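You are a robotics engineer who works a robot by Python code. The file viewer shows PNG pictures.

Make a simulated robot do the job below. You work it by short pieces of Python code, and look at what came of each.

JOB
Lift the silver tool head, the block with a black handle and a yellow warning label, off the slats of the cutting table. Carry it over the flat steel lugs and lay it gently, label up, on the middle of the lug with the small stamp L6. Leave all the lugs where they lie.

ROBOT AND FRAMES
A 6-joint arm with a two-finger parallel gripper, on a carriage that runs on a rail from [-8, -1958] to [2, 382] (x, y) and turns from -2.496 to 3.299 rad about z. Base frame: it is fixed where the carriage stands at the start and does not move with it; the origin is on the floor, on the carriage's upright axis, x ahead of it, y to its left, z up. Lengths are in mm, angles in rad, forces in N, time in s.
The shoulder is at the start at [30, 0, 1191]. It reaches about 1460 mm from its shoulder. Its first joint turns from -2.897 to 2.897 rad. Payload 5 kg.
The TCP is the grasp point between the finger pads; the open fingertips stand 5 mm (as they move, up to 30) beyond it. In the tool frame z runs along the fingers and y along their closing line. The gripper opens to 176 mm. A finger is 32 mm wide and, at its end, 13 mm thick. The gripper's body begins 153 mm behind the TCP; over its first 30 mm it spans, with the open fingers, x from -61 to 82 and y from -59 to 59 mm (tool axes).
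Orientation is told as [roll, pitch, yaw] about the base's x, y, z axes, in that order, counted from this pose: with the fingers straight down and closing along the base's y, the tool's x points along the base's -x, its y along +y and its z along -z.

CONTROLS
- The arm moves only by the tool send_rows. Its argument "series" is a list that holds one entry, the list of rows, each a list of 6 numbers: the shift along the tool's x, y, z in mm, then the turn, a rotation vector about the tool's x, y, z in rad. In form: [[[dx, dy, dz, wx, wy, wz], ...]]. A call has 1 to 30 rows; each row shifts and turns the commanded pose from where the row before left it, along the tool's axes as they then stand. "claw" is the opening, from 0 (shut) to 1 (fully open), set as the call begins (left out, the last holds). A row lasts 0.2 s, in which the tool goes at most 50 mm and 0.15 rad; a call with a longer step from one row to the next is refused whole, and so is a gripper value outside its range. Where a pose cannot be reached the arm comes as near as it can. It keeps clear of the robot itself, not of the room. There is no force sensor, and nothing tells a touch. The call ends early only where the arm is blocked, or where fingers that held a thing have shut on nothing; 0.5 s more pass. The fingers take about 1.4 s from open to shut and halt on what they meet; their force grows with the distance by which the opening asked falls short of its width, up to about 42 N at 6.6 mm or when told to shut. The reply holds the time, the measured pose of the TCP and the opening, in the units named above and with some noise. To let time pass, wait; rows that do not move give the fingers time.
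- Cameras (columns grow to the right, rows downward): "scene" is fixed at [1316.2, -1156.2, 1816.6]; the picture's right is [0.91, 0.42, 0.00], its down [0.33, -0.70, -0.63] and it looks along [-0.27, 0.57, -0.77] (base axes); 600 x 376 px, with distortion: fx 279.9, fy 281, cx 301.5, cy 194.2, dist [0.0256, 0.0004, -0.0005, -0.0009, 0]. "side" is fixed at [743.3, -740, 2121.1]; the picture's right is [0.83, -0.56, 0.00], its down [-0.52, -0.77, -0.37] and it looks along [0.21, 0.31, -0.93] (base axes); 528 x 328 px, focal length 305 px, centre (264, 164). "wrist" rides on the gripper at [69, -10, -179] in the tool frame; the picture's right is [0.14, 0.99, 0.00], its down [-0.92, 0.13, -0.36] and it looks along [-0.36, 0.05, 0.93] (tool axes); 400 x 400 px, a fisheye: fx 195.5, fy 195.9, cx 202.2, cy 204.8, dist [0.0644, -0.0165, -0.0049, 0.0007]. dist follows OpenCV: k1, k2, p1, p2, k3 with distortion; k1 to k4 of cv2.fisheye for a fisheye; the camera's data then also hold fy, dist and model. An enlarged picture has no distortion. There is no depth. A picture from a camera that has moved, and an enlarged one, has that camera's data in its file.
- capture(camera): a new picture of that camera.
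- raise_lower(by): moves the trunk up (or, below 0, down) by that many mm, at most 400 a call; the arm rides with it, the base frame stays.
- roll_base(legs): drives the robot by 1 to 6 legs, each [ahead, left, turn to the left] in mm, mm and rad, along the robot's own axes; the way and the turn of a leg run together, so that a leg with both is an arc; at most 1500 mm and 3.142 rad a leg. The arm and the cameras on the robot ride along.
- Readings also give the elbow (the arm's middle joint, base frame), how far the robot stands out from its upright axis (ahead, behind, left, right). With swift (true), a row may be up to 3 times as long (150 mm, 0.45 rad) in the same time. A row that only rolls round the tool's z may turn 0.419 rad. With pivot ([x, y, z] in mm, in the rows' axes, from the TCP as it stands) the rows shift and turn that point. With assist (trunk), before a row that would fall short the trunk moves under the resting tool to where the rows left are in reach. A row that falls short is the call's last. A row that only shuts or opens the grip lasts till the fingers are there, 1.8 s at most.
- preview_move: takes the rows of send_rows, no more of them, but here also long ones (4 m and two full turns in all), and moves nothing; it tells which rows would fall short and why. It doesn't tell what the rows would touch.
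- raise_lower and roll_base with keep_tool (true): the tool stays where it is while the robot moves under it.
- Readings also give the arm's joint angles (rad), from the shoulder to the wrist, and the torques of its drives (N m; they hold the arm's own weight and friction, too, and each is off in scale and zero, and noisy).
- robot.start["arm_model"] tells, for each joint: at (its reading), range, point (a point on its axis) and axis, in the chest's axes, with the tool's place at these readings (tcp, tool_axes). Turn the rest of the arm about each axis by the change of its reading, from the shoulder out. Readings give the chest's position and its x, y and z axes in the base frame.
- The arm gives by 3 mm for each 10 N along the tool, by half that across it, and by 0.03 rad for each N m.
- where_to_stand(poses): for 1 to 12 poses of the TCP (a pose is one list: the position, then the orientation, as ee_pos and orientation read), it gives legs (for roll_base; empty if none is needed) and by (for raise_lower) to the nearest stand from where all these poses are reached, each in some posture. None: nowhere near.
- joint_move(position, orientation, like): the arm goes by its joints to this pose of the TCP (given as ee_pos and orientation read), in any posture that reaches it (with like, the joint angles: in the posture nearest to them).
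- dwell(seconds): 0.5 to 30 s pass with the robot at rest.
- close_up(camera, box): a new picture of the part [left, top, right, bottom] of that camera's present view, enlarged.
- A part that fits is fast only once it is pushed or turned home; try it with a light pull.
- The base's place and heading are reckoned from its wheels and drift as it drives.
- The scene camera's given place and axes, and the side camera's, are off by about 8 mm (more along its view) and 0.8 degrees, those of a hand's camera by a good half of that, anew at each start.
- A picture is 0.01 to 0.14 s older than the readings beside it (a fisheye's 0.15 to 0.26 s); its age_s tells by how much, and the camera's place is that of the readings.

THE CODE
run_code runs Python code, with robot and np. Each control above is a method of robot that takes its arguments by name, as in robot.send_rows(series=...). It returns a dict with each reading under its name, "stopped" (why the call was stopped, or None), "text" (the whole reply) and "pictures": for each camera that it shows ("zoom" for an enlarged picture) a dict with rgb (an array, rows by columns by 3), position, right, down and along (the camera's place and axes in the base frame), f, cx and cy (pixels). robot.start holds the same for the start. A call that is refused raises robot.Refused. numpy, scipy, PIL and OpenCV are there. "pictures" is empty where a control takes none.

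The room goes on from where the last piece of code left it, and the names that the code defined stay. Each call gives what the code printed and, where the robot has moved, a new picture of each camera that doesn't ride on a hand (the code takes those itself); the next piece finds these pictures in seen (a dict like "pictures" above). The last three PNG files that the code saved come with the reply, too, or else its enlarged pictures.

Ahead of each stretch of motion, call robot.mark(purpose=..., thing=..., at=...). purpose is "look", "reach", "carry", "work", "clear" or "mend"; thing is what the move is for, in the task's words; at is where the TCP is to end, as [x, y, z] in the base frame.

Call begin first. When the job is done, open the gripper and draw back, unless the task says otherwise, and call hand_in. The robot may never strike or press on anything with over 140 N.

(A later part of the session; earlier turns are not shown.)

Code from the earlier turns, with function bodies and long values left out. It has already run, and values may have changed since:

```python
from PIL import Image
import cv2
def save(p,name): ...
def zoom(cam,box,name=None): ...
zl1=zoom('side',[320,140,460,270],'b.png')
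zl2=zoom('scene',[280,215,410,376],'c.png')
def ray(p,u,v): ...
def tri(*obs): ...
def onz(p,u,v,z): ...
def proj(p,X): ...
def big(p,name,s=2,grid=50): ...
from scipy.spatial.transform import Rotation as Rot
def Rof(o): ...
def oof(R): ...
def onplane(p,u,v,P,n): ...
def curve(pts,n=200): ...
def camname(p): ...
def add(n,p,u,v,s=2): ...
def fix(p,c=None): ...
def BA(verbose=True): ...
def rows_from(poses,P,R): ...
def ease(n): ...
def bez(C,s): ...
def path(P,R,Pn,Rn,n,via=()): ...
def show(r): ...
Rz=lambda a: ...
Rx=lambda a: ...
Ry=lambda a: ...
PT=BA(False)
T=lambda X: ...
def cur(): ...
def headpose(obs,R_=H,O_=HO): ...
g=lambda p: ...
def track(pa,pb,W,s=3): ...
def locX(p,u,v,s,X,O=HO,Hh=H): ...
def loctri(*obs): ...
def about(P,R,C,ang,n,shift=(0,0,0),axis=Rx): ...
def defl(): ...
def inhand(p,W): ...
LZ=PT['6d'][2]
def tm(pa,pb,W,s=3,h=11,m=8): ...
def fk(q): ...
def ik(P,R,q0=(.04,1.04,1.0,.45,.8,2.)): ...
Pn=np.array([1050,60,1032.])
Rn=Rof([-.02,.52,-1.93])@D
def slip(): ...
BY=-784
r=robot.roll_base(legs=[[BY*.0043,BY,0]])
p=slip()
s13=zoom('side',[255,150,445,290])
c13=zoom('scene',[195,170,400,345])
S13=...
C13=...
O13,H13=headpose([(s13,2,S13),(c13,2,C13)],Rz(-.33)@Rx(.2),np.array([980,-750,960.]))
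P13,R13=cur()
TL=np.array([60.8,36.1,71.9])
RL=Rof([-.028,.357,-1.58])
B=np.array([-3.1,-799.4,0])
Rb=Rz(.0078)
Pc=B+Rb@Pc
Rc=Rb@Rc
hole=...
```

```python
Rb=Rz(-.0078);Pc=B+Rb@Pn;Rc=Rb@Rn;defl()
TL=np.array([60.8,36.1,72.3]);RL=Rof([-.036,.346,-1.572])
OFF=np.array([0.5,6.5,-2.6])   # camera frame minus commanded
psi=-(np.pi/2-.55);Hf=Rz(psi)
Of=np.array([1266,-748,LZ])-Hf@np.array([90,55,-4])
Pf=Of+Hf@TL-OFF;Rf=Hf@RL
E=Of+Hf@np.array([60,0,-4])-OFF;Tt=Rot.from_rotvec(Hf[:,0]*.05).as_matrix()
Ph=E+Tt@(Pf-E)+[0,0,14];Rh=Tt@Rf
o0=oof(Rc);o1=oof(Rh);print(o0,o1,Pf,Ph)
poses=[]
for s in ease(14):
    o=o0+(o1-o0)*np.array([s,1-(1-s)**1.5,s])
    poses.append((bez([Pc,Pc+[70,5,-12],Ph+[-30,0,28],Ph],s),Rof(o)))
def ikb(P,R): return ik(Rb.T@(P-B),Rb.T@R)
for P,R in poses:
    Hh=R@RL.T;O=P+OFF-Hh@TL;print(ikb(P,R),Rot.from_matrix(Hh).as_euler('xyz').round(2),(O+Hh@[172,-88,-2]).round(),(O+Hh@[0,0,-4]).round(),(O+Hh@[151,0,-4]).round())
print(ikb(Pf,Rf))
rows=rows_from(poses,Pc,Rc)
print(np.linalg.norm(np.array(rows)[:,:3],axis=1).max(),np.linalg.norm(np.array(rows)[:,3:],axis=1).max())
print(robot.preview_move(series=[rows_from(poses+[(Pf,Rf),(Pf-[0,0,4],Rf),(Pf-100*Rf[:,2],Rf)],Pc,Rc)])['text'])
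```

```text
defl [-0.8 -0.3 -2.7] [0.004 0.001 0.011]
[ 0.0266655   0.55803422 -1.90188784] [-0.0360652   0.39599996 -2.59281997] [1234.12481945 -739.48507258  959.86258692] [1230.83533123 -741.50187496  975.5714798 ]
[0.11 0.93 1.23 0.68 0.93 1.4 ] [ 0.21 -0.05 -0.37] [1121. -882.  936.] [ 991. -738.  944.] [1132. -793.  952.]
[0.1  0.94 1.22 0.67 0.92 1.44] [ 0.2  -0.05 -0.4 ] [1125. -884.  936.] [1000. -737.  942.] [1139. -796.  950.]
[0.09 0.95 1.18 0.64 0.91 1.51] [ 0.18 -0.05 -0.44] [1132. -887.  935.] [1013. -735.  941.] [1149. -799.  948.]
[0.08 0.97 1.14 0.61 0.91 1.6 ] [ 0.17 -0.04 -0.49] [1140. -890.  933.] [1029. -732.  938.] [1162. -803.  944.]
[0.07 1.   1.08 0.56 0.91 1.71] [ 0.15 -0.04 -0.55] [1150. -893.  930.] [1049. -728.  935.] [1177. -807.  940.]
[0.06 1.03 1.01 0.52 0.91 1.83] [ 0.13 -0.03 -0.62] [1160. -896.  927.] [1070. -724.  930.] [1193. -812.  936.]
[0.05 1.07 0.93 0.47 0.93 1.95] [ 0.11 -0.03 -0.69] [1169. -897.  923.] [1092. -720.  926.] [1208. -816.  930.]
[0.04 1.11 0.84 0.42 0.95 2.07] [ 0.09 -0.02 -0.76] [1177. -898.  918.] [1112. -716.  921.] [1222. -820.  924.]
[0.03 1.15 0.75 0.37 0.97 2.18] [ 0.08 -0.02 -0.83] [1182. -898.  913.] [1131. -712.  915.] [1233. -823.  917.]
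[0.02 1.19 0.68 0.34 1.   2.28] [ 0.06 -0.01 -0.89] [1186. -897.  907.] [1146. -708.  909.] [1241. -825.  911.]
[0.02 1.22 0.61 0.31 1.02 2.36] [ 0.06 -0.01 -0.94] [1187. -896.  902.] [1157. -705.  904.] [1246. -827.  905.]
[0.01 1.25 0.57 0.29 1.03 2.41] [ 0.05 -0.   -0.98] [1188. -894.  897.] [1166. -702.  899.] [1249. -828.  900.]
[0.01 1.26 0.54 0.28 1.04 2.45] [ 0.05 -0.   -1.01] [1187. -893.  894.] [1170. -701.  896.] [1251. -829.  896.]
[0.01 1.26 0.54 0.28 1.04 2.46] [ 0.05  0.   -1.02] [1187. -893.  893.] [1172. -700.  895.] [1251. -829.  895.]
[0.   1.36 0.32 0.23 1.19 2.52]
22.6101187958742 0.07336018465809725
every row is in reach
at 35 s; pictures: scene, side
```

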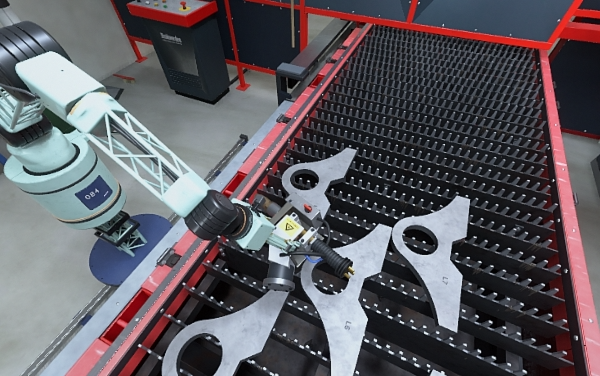

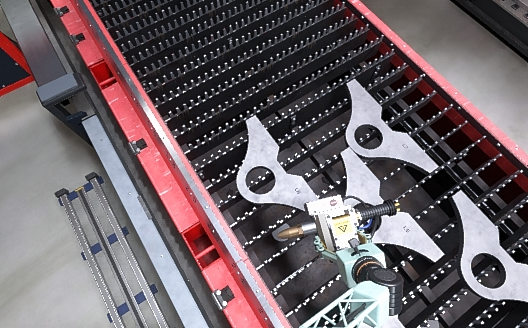

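```python
Of=np.array([1263,-748,LZ])-Hf@np.array([90,55,-4]);Pf=Of+Hf@TL-OFF
E=Of+Hf@np.array([60,0,-4])-OFF
def low(h,tilt):
    Tt=Rot.from_rotvec(Hf[:,0]*tilt).as_matrix();return E+Tt@(Pf-E)+[0,0,h],Tt@Rf
Ph,Rh=low(22,.06);o1=oof(Rh)
poses=[]
for i,s in enumerate(ease(14)):
    o=o0+(o1-o0)*np.array([s,1-(1-s)**1.5,s])
    poses.append((bez([Pc,Pc+[70,5,-12],Ph+[-30,0,22],Ph],s)-[0,0,{11:1,12:3.5,13:7.5}.get(i,0)],Rof(o)))
poses+=[low(h,t) for h,t in [(10.5,.052),(7,.04),(4.2,.028),(2,.018),(.2,.012),(-1.3,.01)]]
rows=rows_from(poses,Pc,Rc);print(np.round([p[0][2] for p in poses],1),ikb(*poses[-1]))
pv=robot.preview_move(series=[rows])['text'];print(pv)
if 'every row' in pv:
    robot.mark(purpose='carry',thing='silver tool head',at=[float(v) for v in poses[-1][0]])
    r=robot.send_rows(series=[rows]);show(r);Pc,Rc=poses[-1];defl()
p=slip();big(p,'a.png',2)
s14=zoom('side',[320,150,445,275]);big(s14,'b.png')
c14=zoom('scene',[280,205,410,345]);big(c14,'c.png')
```

```text
[1031.5 1030.  1027.7 1024.6 1020.8 1016.5 1011.7 1006.6 1001.3  996.1
  991.4  986.5  981.3  976.4  972.1  968.2  965.   962.5  960.5  958.9] [0.   1.32 0.43 0.24 1.12 2.5 ]
every row is in reach
time_s: 39.9
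ee_pos: [1224.2, -740.9, 958.8]
orientation: [-0.054, 0.365, -2.597]
opening: 124.1
joint angles: [0.007, 1.285, 0.0, 0.511, 0.271, 1.075, 2.475]
joint torques: [8.27, -162.57, -1.48, -33.24, 6.18, -1.68, -1.03]
elbow: [658.5, -808.9, 1330.6]
joints allow a turn about the tool's z of: [0.524, -5.411]
trunk travel left (down, up): [-158.0, 192.0]
robot x, y, heading: [-2.8, -800.6, -0.007]
stands out: [1286.0, 247.0, 1412.0, 1389.0]
chest position: [-1.8, -800.4, 1192.1]
chest axes: [[1.0, -0.008, -0.0014], [0.008, 1.0, 0.0], [0.0014, 0.0, 1.0]] 
stopped: None
defl [-6.3 -1.  -0.1] [0.019 0.001 0.002]
{'label': array([-9.5, -8.5]), 'b1': array([  1.5, -17. ]), 'b2': array([  1. , -21.5]), 'b3': array([-14. , -16.5]), 'b4': array([-12., -19.]), 'cb1': array([-16.,   7.])}
rms 0.43 O [909.1  65.2 841.6] rpy [-0.027 -0.03  -0.007]
tcp local [60.83 34.21 79.36] rel [-0.055  0.349 -1.578]
side [320, 150, 445, 275] (328, 528, 3) {'position': array([ 743.3, -740. , 2121.1]), 'right': array([ 0.8261, -0.5636,  0.    ]), 'down': array([-0.5236, -0.7674, -0.3701]), 'along': array([ 0.2086,  0.3058, -0.929 ]), 'f': 799.8, 'cx': -46.9, 'cy': 36.7, 'age_s': 0.13}
scene [280, 205, 410, 345] (377, 600, 3) {'position': array([ 1316.2, -1156.2,  1816.6]), 'right': array([0.9076, 0.4198, 0.    ]), 'down': array([ 0.3251, -0.7029, -0.6327]), 'along': array([-0.2656,  0.5742, -0.7744]), 'f': 761.6, 'cx': 182.1, 'cy': -29.4, 'age_s': 0.132}
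at 40 s; pictures: scene, side, a.png, b.png, c.png
```

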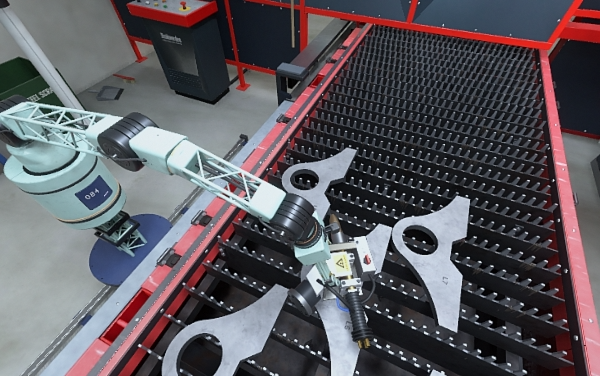

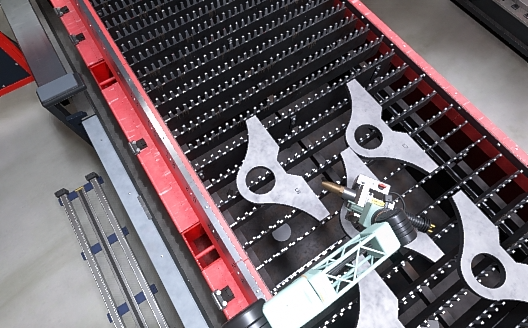

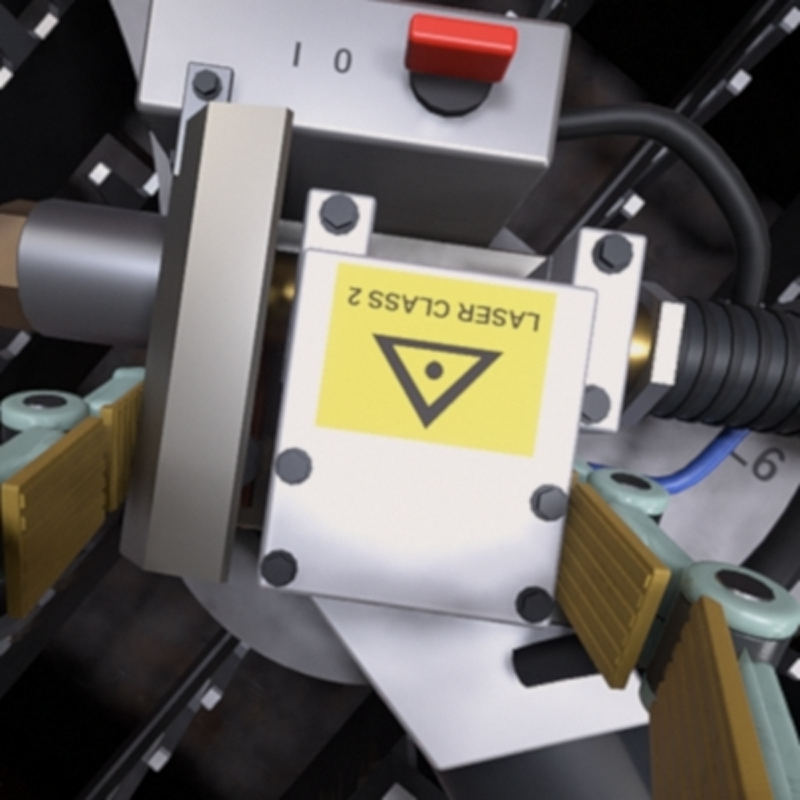

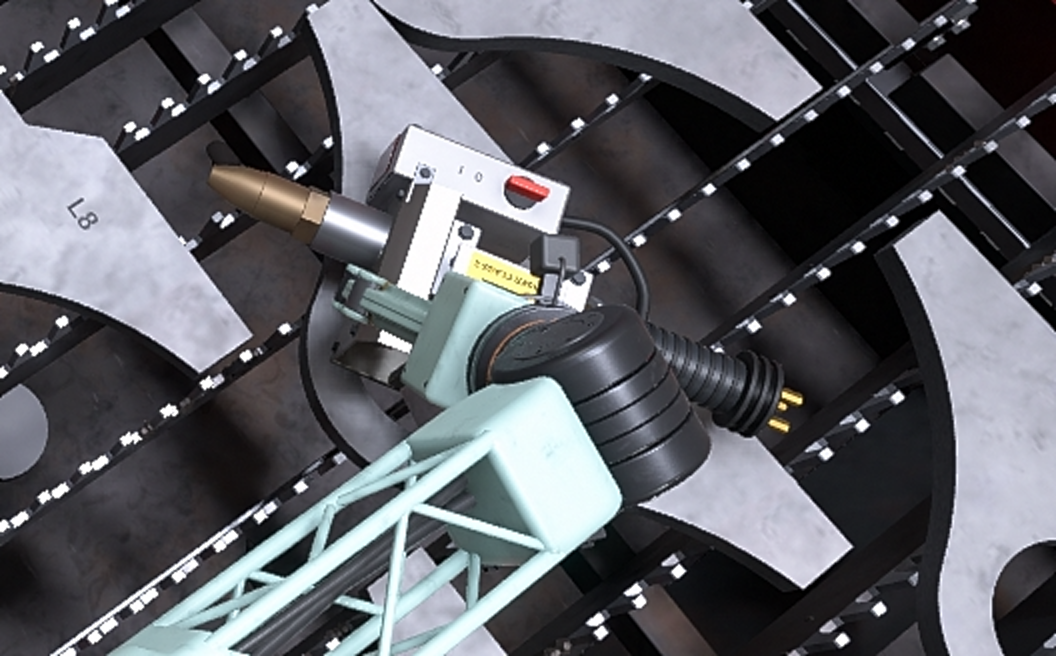

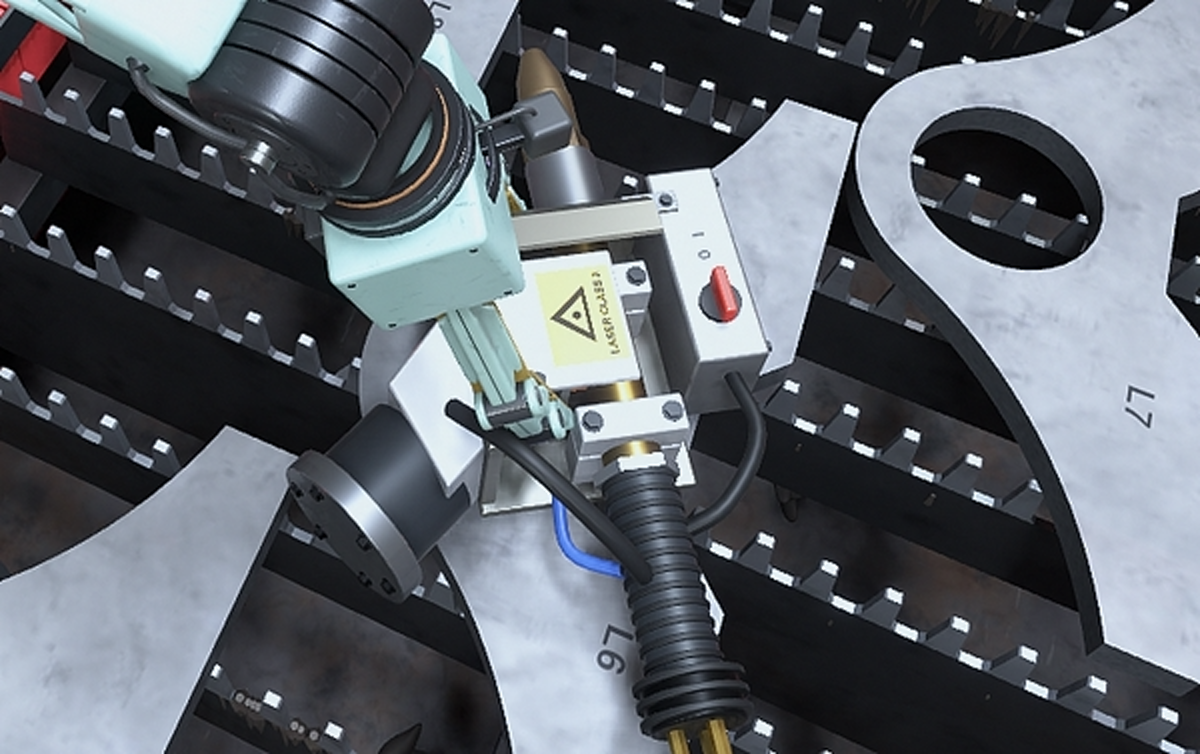

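```python
S14=dict(cb1=(577,277),sh2=(461,193),sw_far_right=(571,187),sw_far_left=(412,125),base_corner=(333,361),sw_near_right=(557,233))
C14=dict(label=(577,315),cb1=(673,410),cb2=(592,419),w2=(389,385),w3=(449,491),sw_far_right=(768,353),sw_near_right=(697,362),sw_far_left=(711,169),sh2=(662,231),cv2=(638,378),d0=(317,492),d1=(363,542))
O14,H14=headpose([(s14,2,S14),(c14,2,C14)],Hf,Of)
for L in [(0,0,-4),(151,0,-4),(0,120,-4),(151,120,-4),(90,55,44),(87,30,50)]: print(L,(O14+H14@L).round(1))
print(LZ)
a=zoom('scene',[305,285,350,315]);big(a,'a.png')
b=zoom('side',[338,195,372,228]);big(b,'b.png')
```

```text
rms 0.76 O [1162.3 -703.7  885.1] rpy [ 0.005 -0.004 -1.016]
(0, 0, -4) [1162.4 -703.7  881.1]
(151, 0, -4) [1241.9 -832.1  881.7]
(0, 120, -4) [1264.4 -640.5  881.7]
(151, 120, -4) [1343.9 -768.9  882.4]
(90, 55, 44) [1256.2 -751.2  929.8]
(87, 30, 50) [1233.3 -761.8  935.6]
880.9625869172694
scene [305, 285, 350, 315] (377, 600, 3) {'position': array([ 1316.2, -1156.2,  1816.6]), 'right': array([0.9076, 0.4198, 0.    ]), 'down': array([ 0.3251, -0.7029, -0.6327]), 'along': array([-0.2656,  0.5742, -0.7744]), 'f': 3562.5, 'cx': -30.5, 'cy': -1148.6, 'age_s': 0.132}
side [338, 195, 372, 228] (328, 528, 3) {'position': array([ 743.3, -740. , 2121.1]), 'right': array([ 0.8261, -0.5636,  0.    ]), 'down': array([-0.5236, -0.7674, -0.3701]), 'along': array([ 0.2086,  0.3058, -0.929 ]), 'f': 3029.7, 'cx': -640.5, 'cy': -308.1, 'age_s': 0.13}
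at 40 s; pictures: a.png, b.png
```

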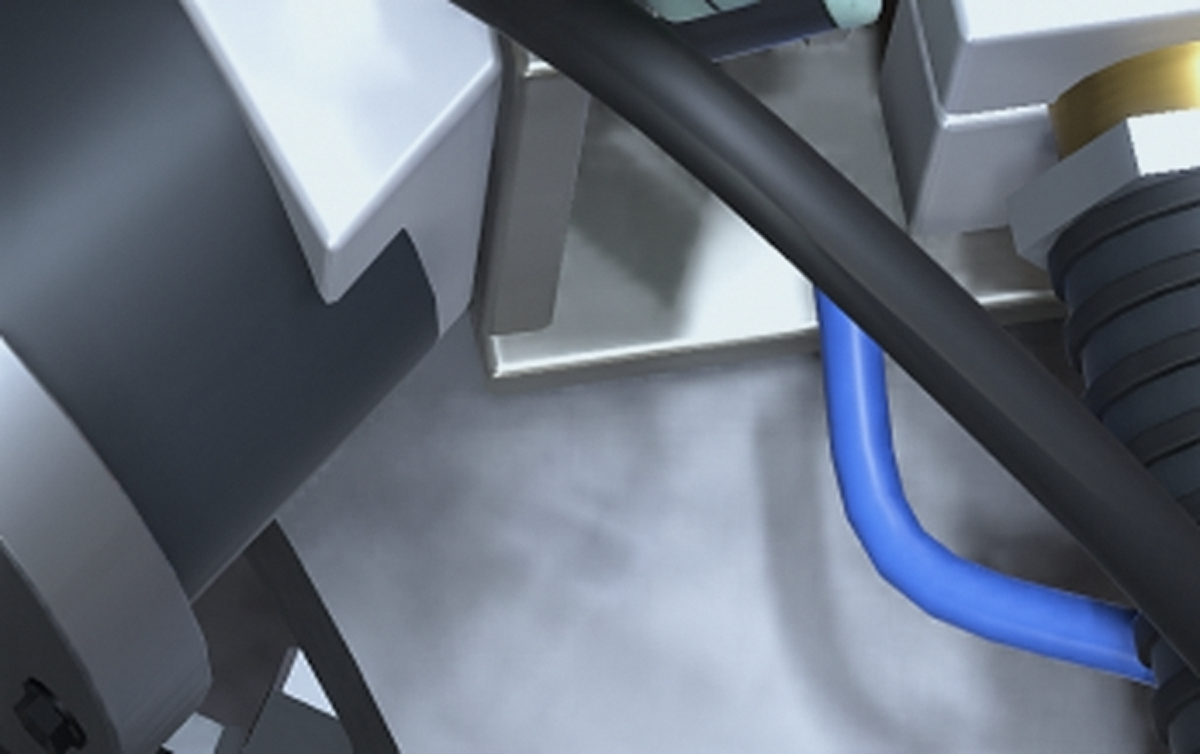

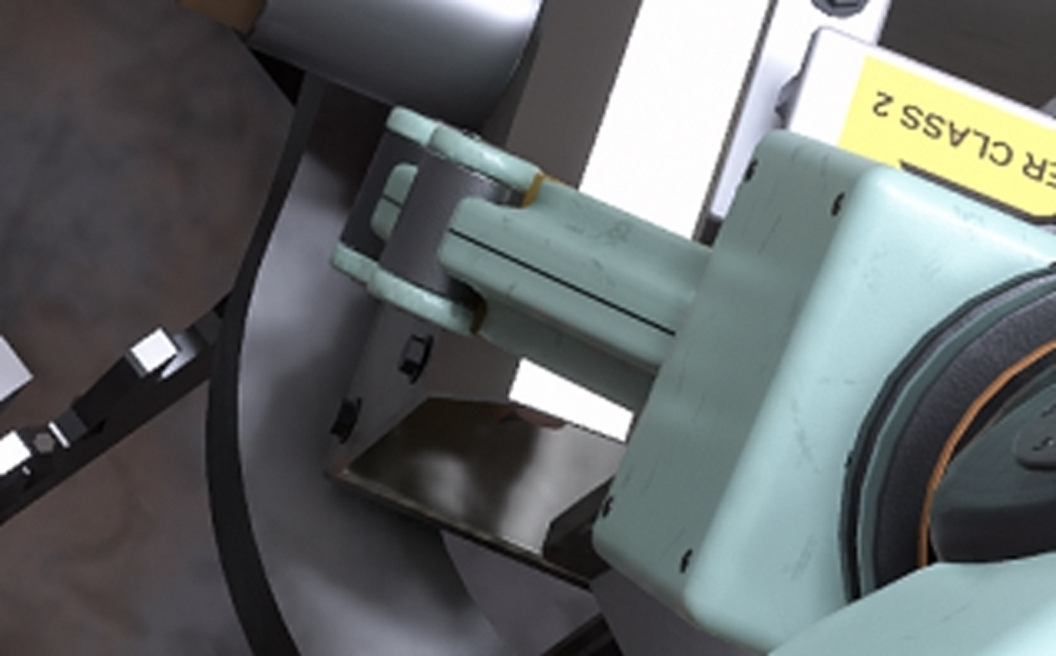

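```python
Pn=Pc+[-3,0,-2]
robot.mark(purpose='carry',thing='silver tool head',at=[float(v) for v in Pn])
r=robot.send_rows(series=[path(Pc,Rc,Pn,Rc,2)]);Pc=Pn;print(r['ee_pos'],r['joint torques']);defl()
out=H14@np.array([0,-.19,.98])
P_a=Pc+[-2,0,0]+out*75;P_b=P_a+[-190,-50,120]
rows=[[0]*6]*2+path(Pc,Rc,P_a,Rc,7)
rows2=path(P_a,Rc,P_b,Rc,9,via=[P_a+out*70])
pv=robot.preview_move(series=[rows+rows2])['text'];print(pv)
if 'every row' in pv:
    robot.mark(purpose='clear',thing='silver tool head',at=[float(v) for v in P_b])
    r=robot.send_rows(series=[rows],claw=139/176);Pc=P_a;show(r);defl()
    if r['stopped'] is None and r['joint torques'][1]>-145:
        r=robot.send_rows(series=[rows2],claw=1);Pc=P_b;show(r)
s15=zoom('side',[320,140,455,275]);big(s15,'b.png')
c15=zoom('scene',[280,205,410,376]);big(c15,'c.png')
```

```text
[1219.1, -738.2, 959.7] [8.94, -158.3, -0.45, -32.82, 5.34, -0.95, -1.63]
defl [-8.4  1.7  2.8] [ 0.025  0.014 -0.001]
every row is in reach
time_s: 43.3
ee_pos: [1210.0, -746.2, 1030.1]
orientation: [-0.039, 0.356, -2.585]
opening: 138.3
joint angles: [0.009, 1.197, 0.0, 0.564, 0.25, 1.11, 2.48]
joint torques: [6.54, -112.93, -1.21, -16.37, 1.4, 0.13, -0.69]
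elbow: [648.5, -810.8, 1389.4]
joints allow a turn about the tool's z of: [0.524, -5.411]
trunk travel left (down, up): [-158.0, 192.0]
robot x, y, heading: [-2.8, -800.6, -0.007]
stands out: [1275.0, 247.0, 1412.0, 1389.0]
chest position: [-4.4, -799.5, 1191.6]
chest axes: [[1.0, -0.0079, 0.0001], [0.0079, 1.0, 0.0], [-0.0001, 0.0, 1.0]] 
stopped: None
defl [-2.9  1.1 -0.2] [0.002 0.001 0.009]
time_s: 45.6
ee_pos: [1022.4, -800.6, 1150.6]
orientation: [-0.035, 0.364, -2.588]
opening: 175.8
joint angles: [0.072, 0.733, 0.0, 1.33, 0.332, 0.829, 2.306]
joint torques: [6.13, -90.4, -0.43, -14.82, 1.98, -0.28, -0.57]
elbow: [492.9, -840.3, 1644.6]
joints allow a turn about the tool's z of: [0.698, -5.236]
trunk travel left (down, up): [-158.0, 192.0]
robot x, y, heading: [-2.8, -800.6, -0.007]
stands out: [1094.0, 247.0, 1412.0, 1389.0]
chest position: [-4.2, -799.4, 1191.5]
chest axes: [[1.0, -0.0079, -0.0001], [0.0079, 1.0, 0.0], [0.0001, 0.0, 1.0]] 
stopped: None
side [320, 140, 455, 275] (328, 528, 3) {'position': array([ 743.3, -740. , 2121.1]), 'right': array([ 0.8261, -0.5636,  0.    ]), 'down': array([-0.5236, -0.7674, -0.3701]), 'along': array([ 0.2086,  0.3058, -0.929 ]), 'f': 740.6, 'cx': -36.1, 'cy': 58.3, 'age_s': 0.125}
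scene [280, 205, 410, 376] (377, 600, 3) {'position': array([ 1316.2, -1156.2,  1816.6]), 'right': array([0.9076, 0.4198, 0.    ]), 'down': array([ 0.3251, -0.7029, -0.6327]), 'along': array([-0.2656,  0.5742, -0.7744]), 'f': 625.3, 'cx': 203.1, 'cy': -24.1, 'age_s': 0.126}
at 46 s; pictures: scene, side, b.png, c.png
```

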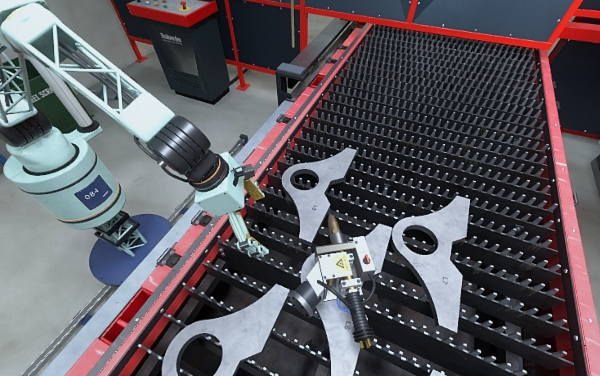

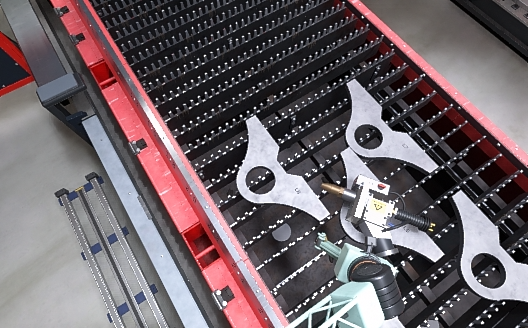

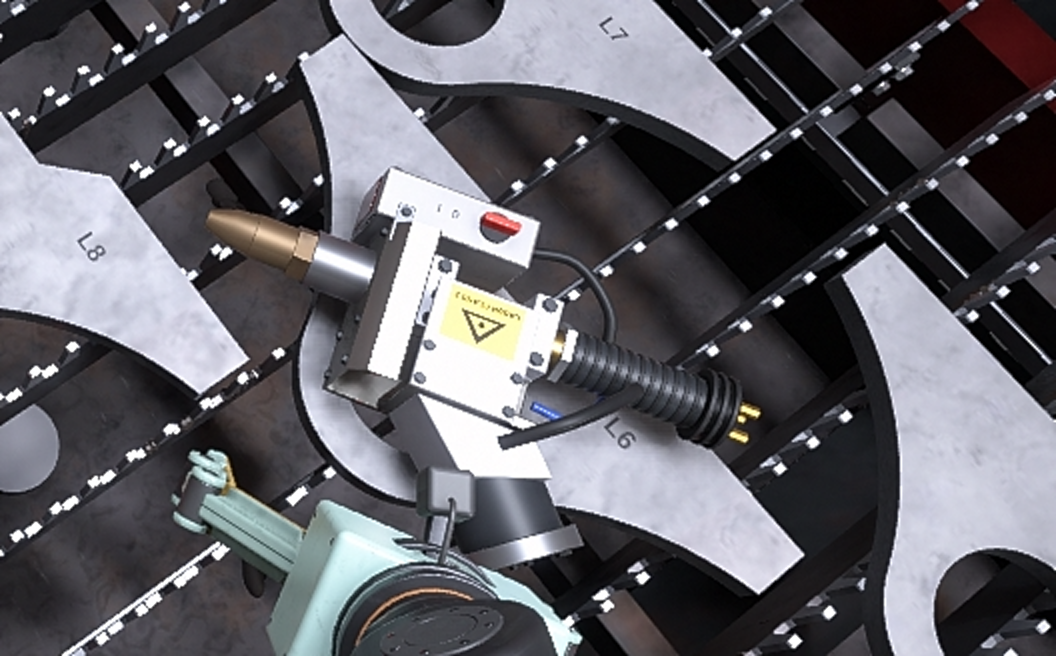

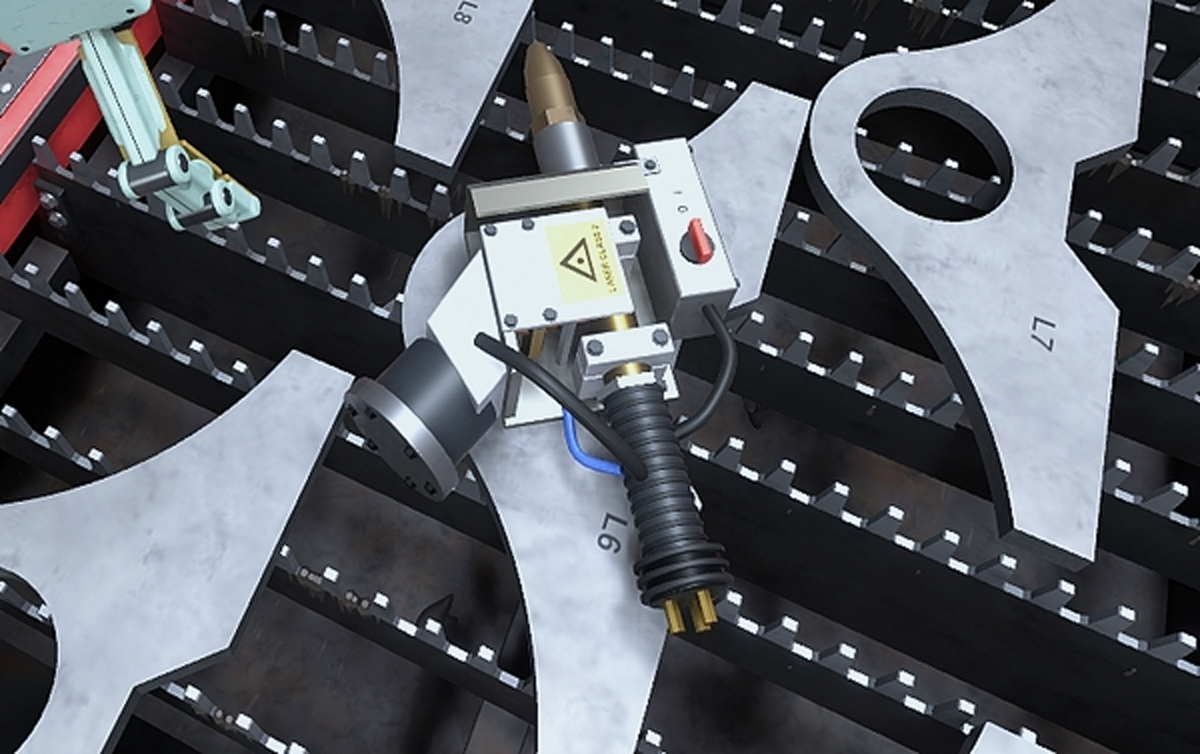

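```python
O15,H15=headpose([(s15,2,dict(label=(481,325),b1=(429,344),b2=(419,378),b3=(517,378),b4=(508,412),cb1=(549,304),cb2=(536,359),w3=(550,478),sw_far_right=(539,224))),(c15,2,dict(label=(580,260),b1=(528,224),b2=(489,230),b3=(550,314),b4=(511,320),cb1=(660,338),cb2=(595,347),w2=(427,321),w3=(478,407)))],Hf,Of)
print('body centre',(O15+H15@[90,55,44]).round(1),'base z',[(O15+H15@L)[2].round(1) for L in [(0,0,-4),(151,0,-4),(0,120,-4),(151,120,-4)]],'lug top',round(LZ,1),'outline middle [1259,-748]')
print('disc bottom',(O15+H15@[172,-88,-2]).round())
for n,a,b in [('6b',(343,33),(812,101)),('6a',(298,59),(752,82)),('6s',(619,433),(613,533)),('8g',(248,359),(452,166))]:
    print(n,(tri((fix(s15),a[0]/2,a[1]/2),(fix(c15),b[0]/2,b[1]/2))[0]-PT[n]).round(1))
d=[cv2.absdiff(np.asarray(robot.start['pictures'][c]['rgb']).astype(np.uint8),np.asarray(seen[c]['rgb']).astype(np.uint8)) for c in('scene','side')]
Image.fromarray(np.vstack([d[0],cv2.resize(d[1],(600,373))])).save('a.png')
```

```text
rms 0.47 O [1160.3 -707.1  885.3] rpy [-0.008  0.006 -0.989]
body centre [1256.2 -752.1  928.3] base z [np.float64(881.3), np.float64(880.4), np.float64(880.3), np.float64(879.4)] lug top 881.0 outline middle [1259,-748]
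disc bottom [1181. -899.  883.]
6b [ 0.4  1.3 -0.3]
6a [ 0.6  3.8 -2.9]
6s [ 0.5  1.5 -1.7]
8g [0.  1.5 0.8]
at 46 s; pictures: a.png
```

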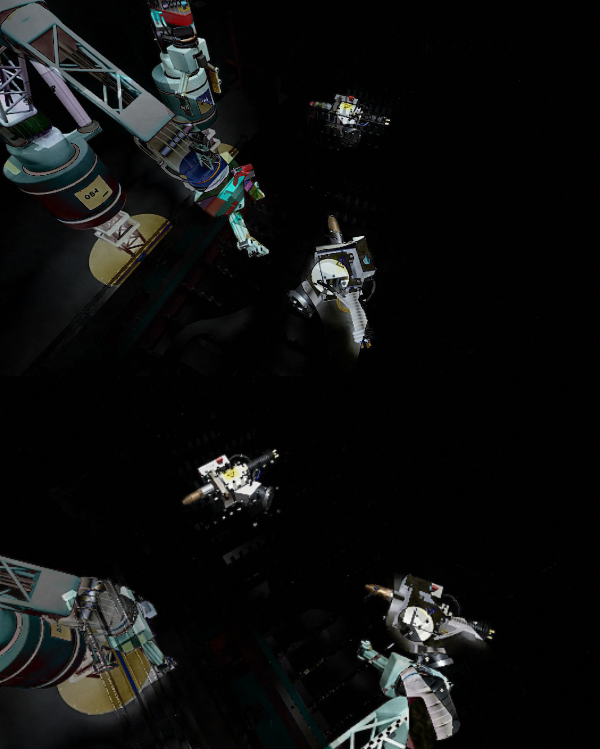

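Request:
hand_in()

```text
Handed in.
```

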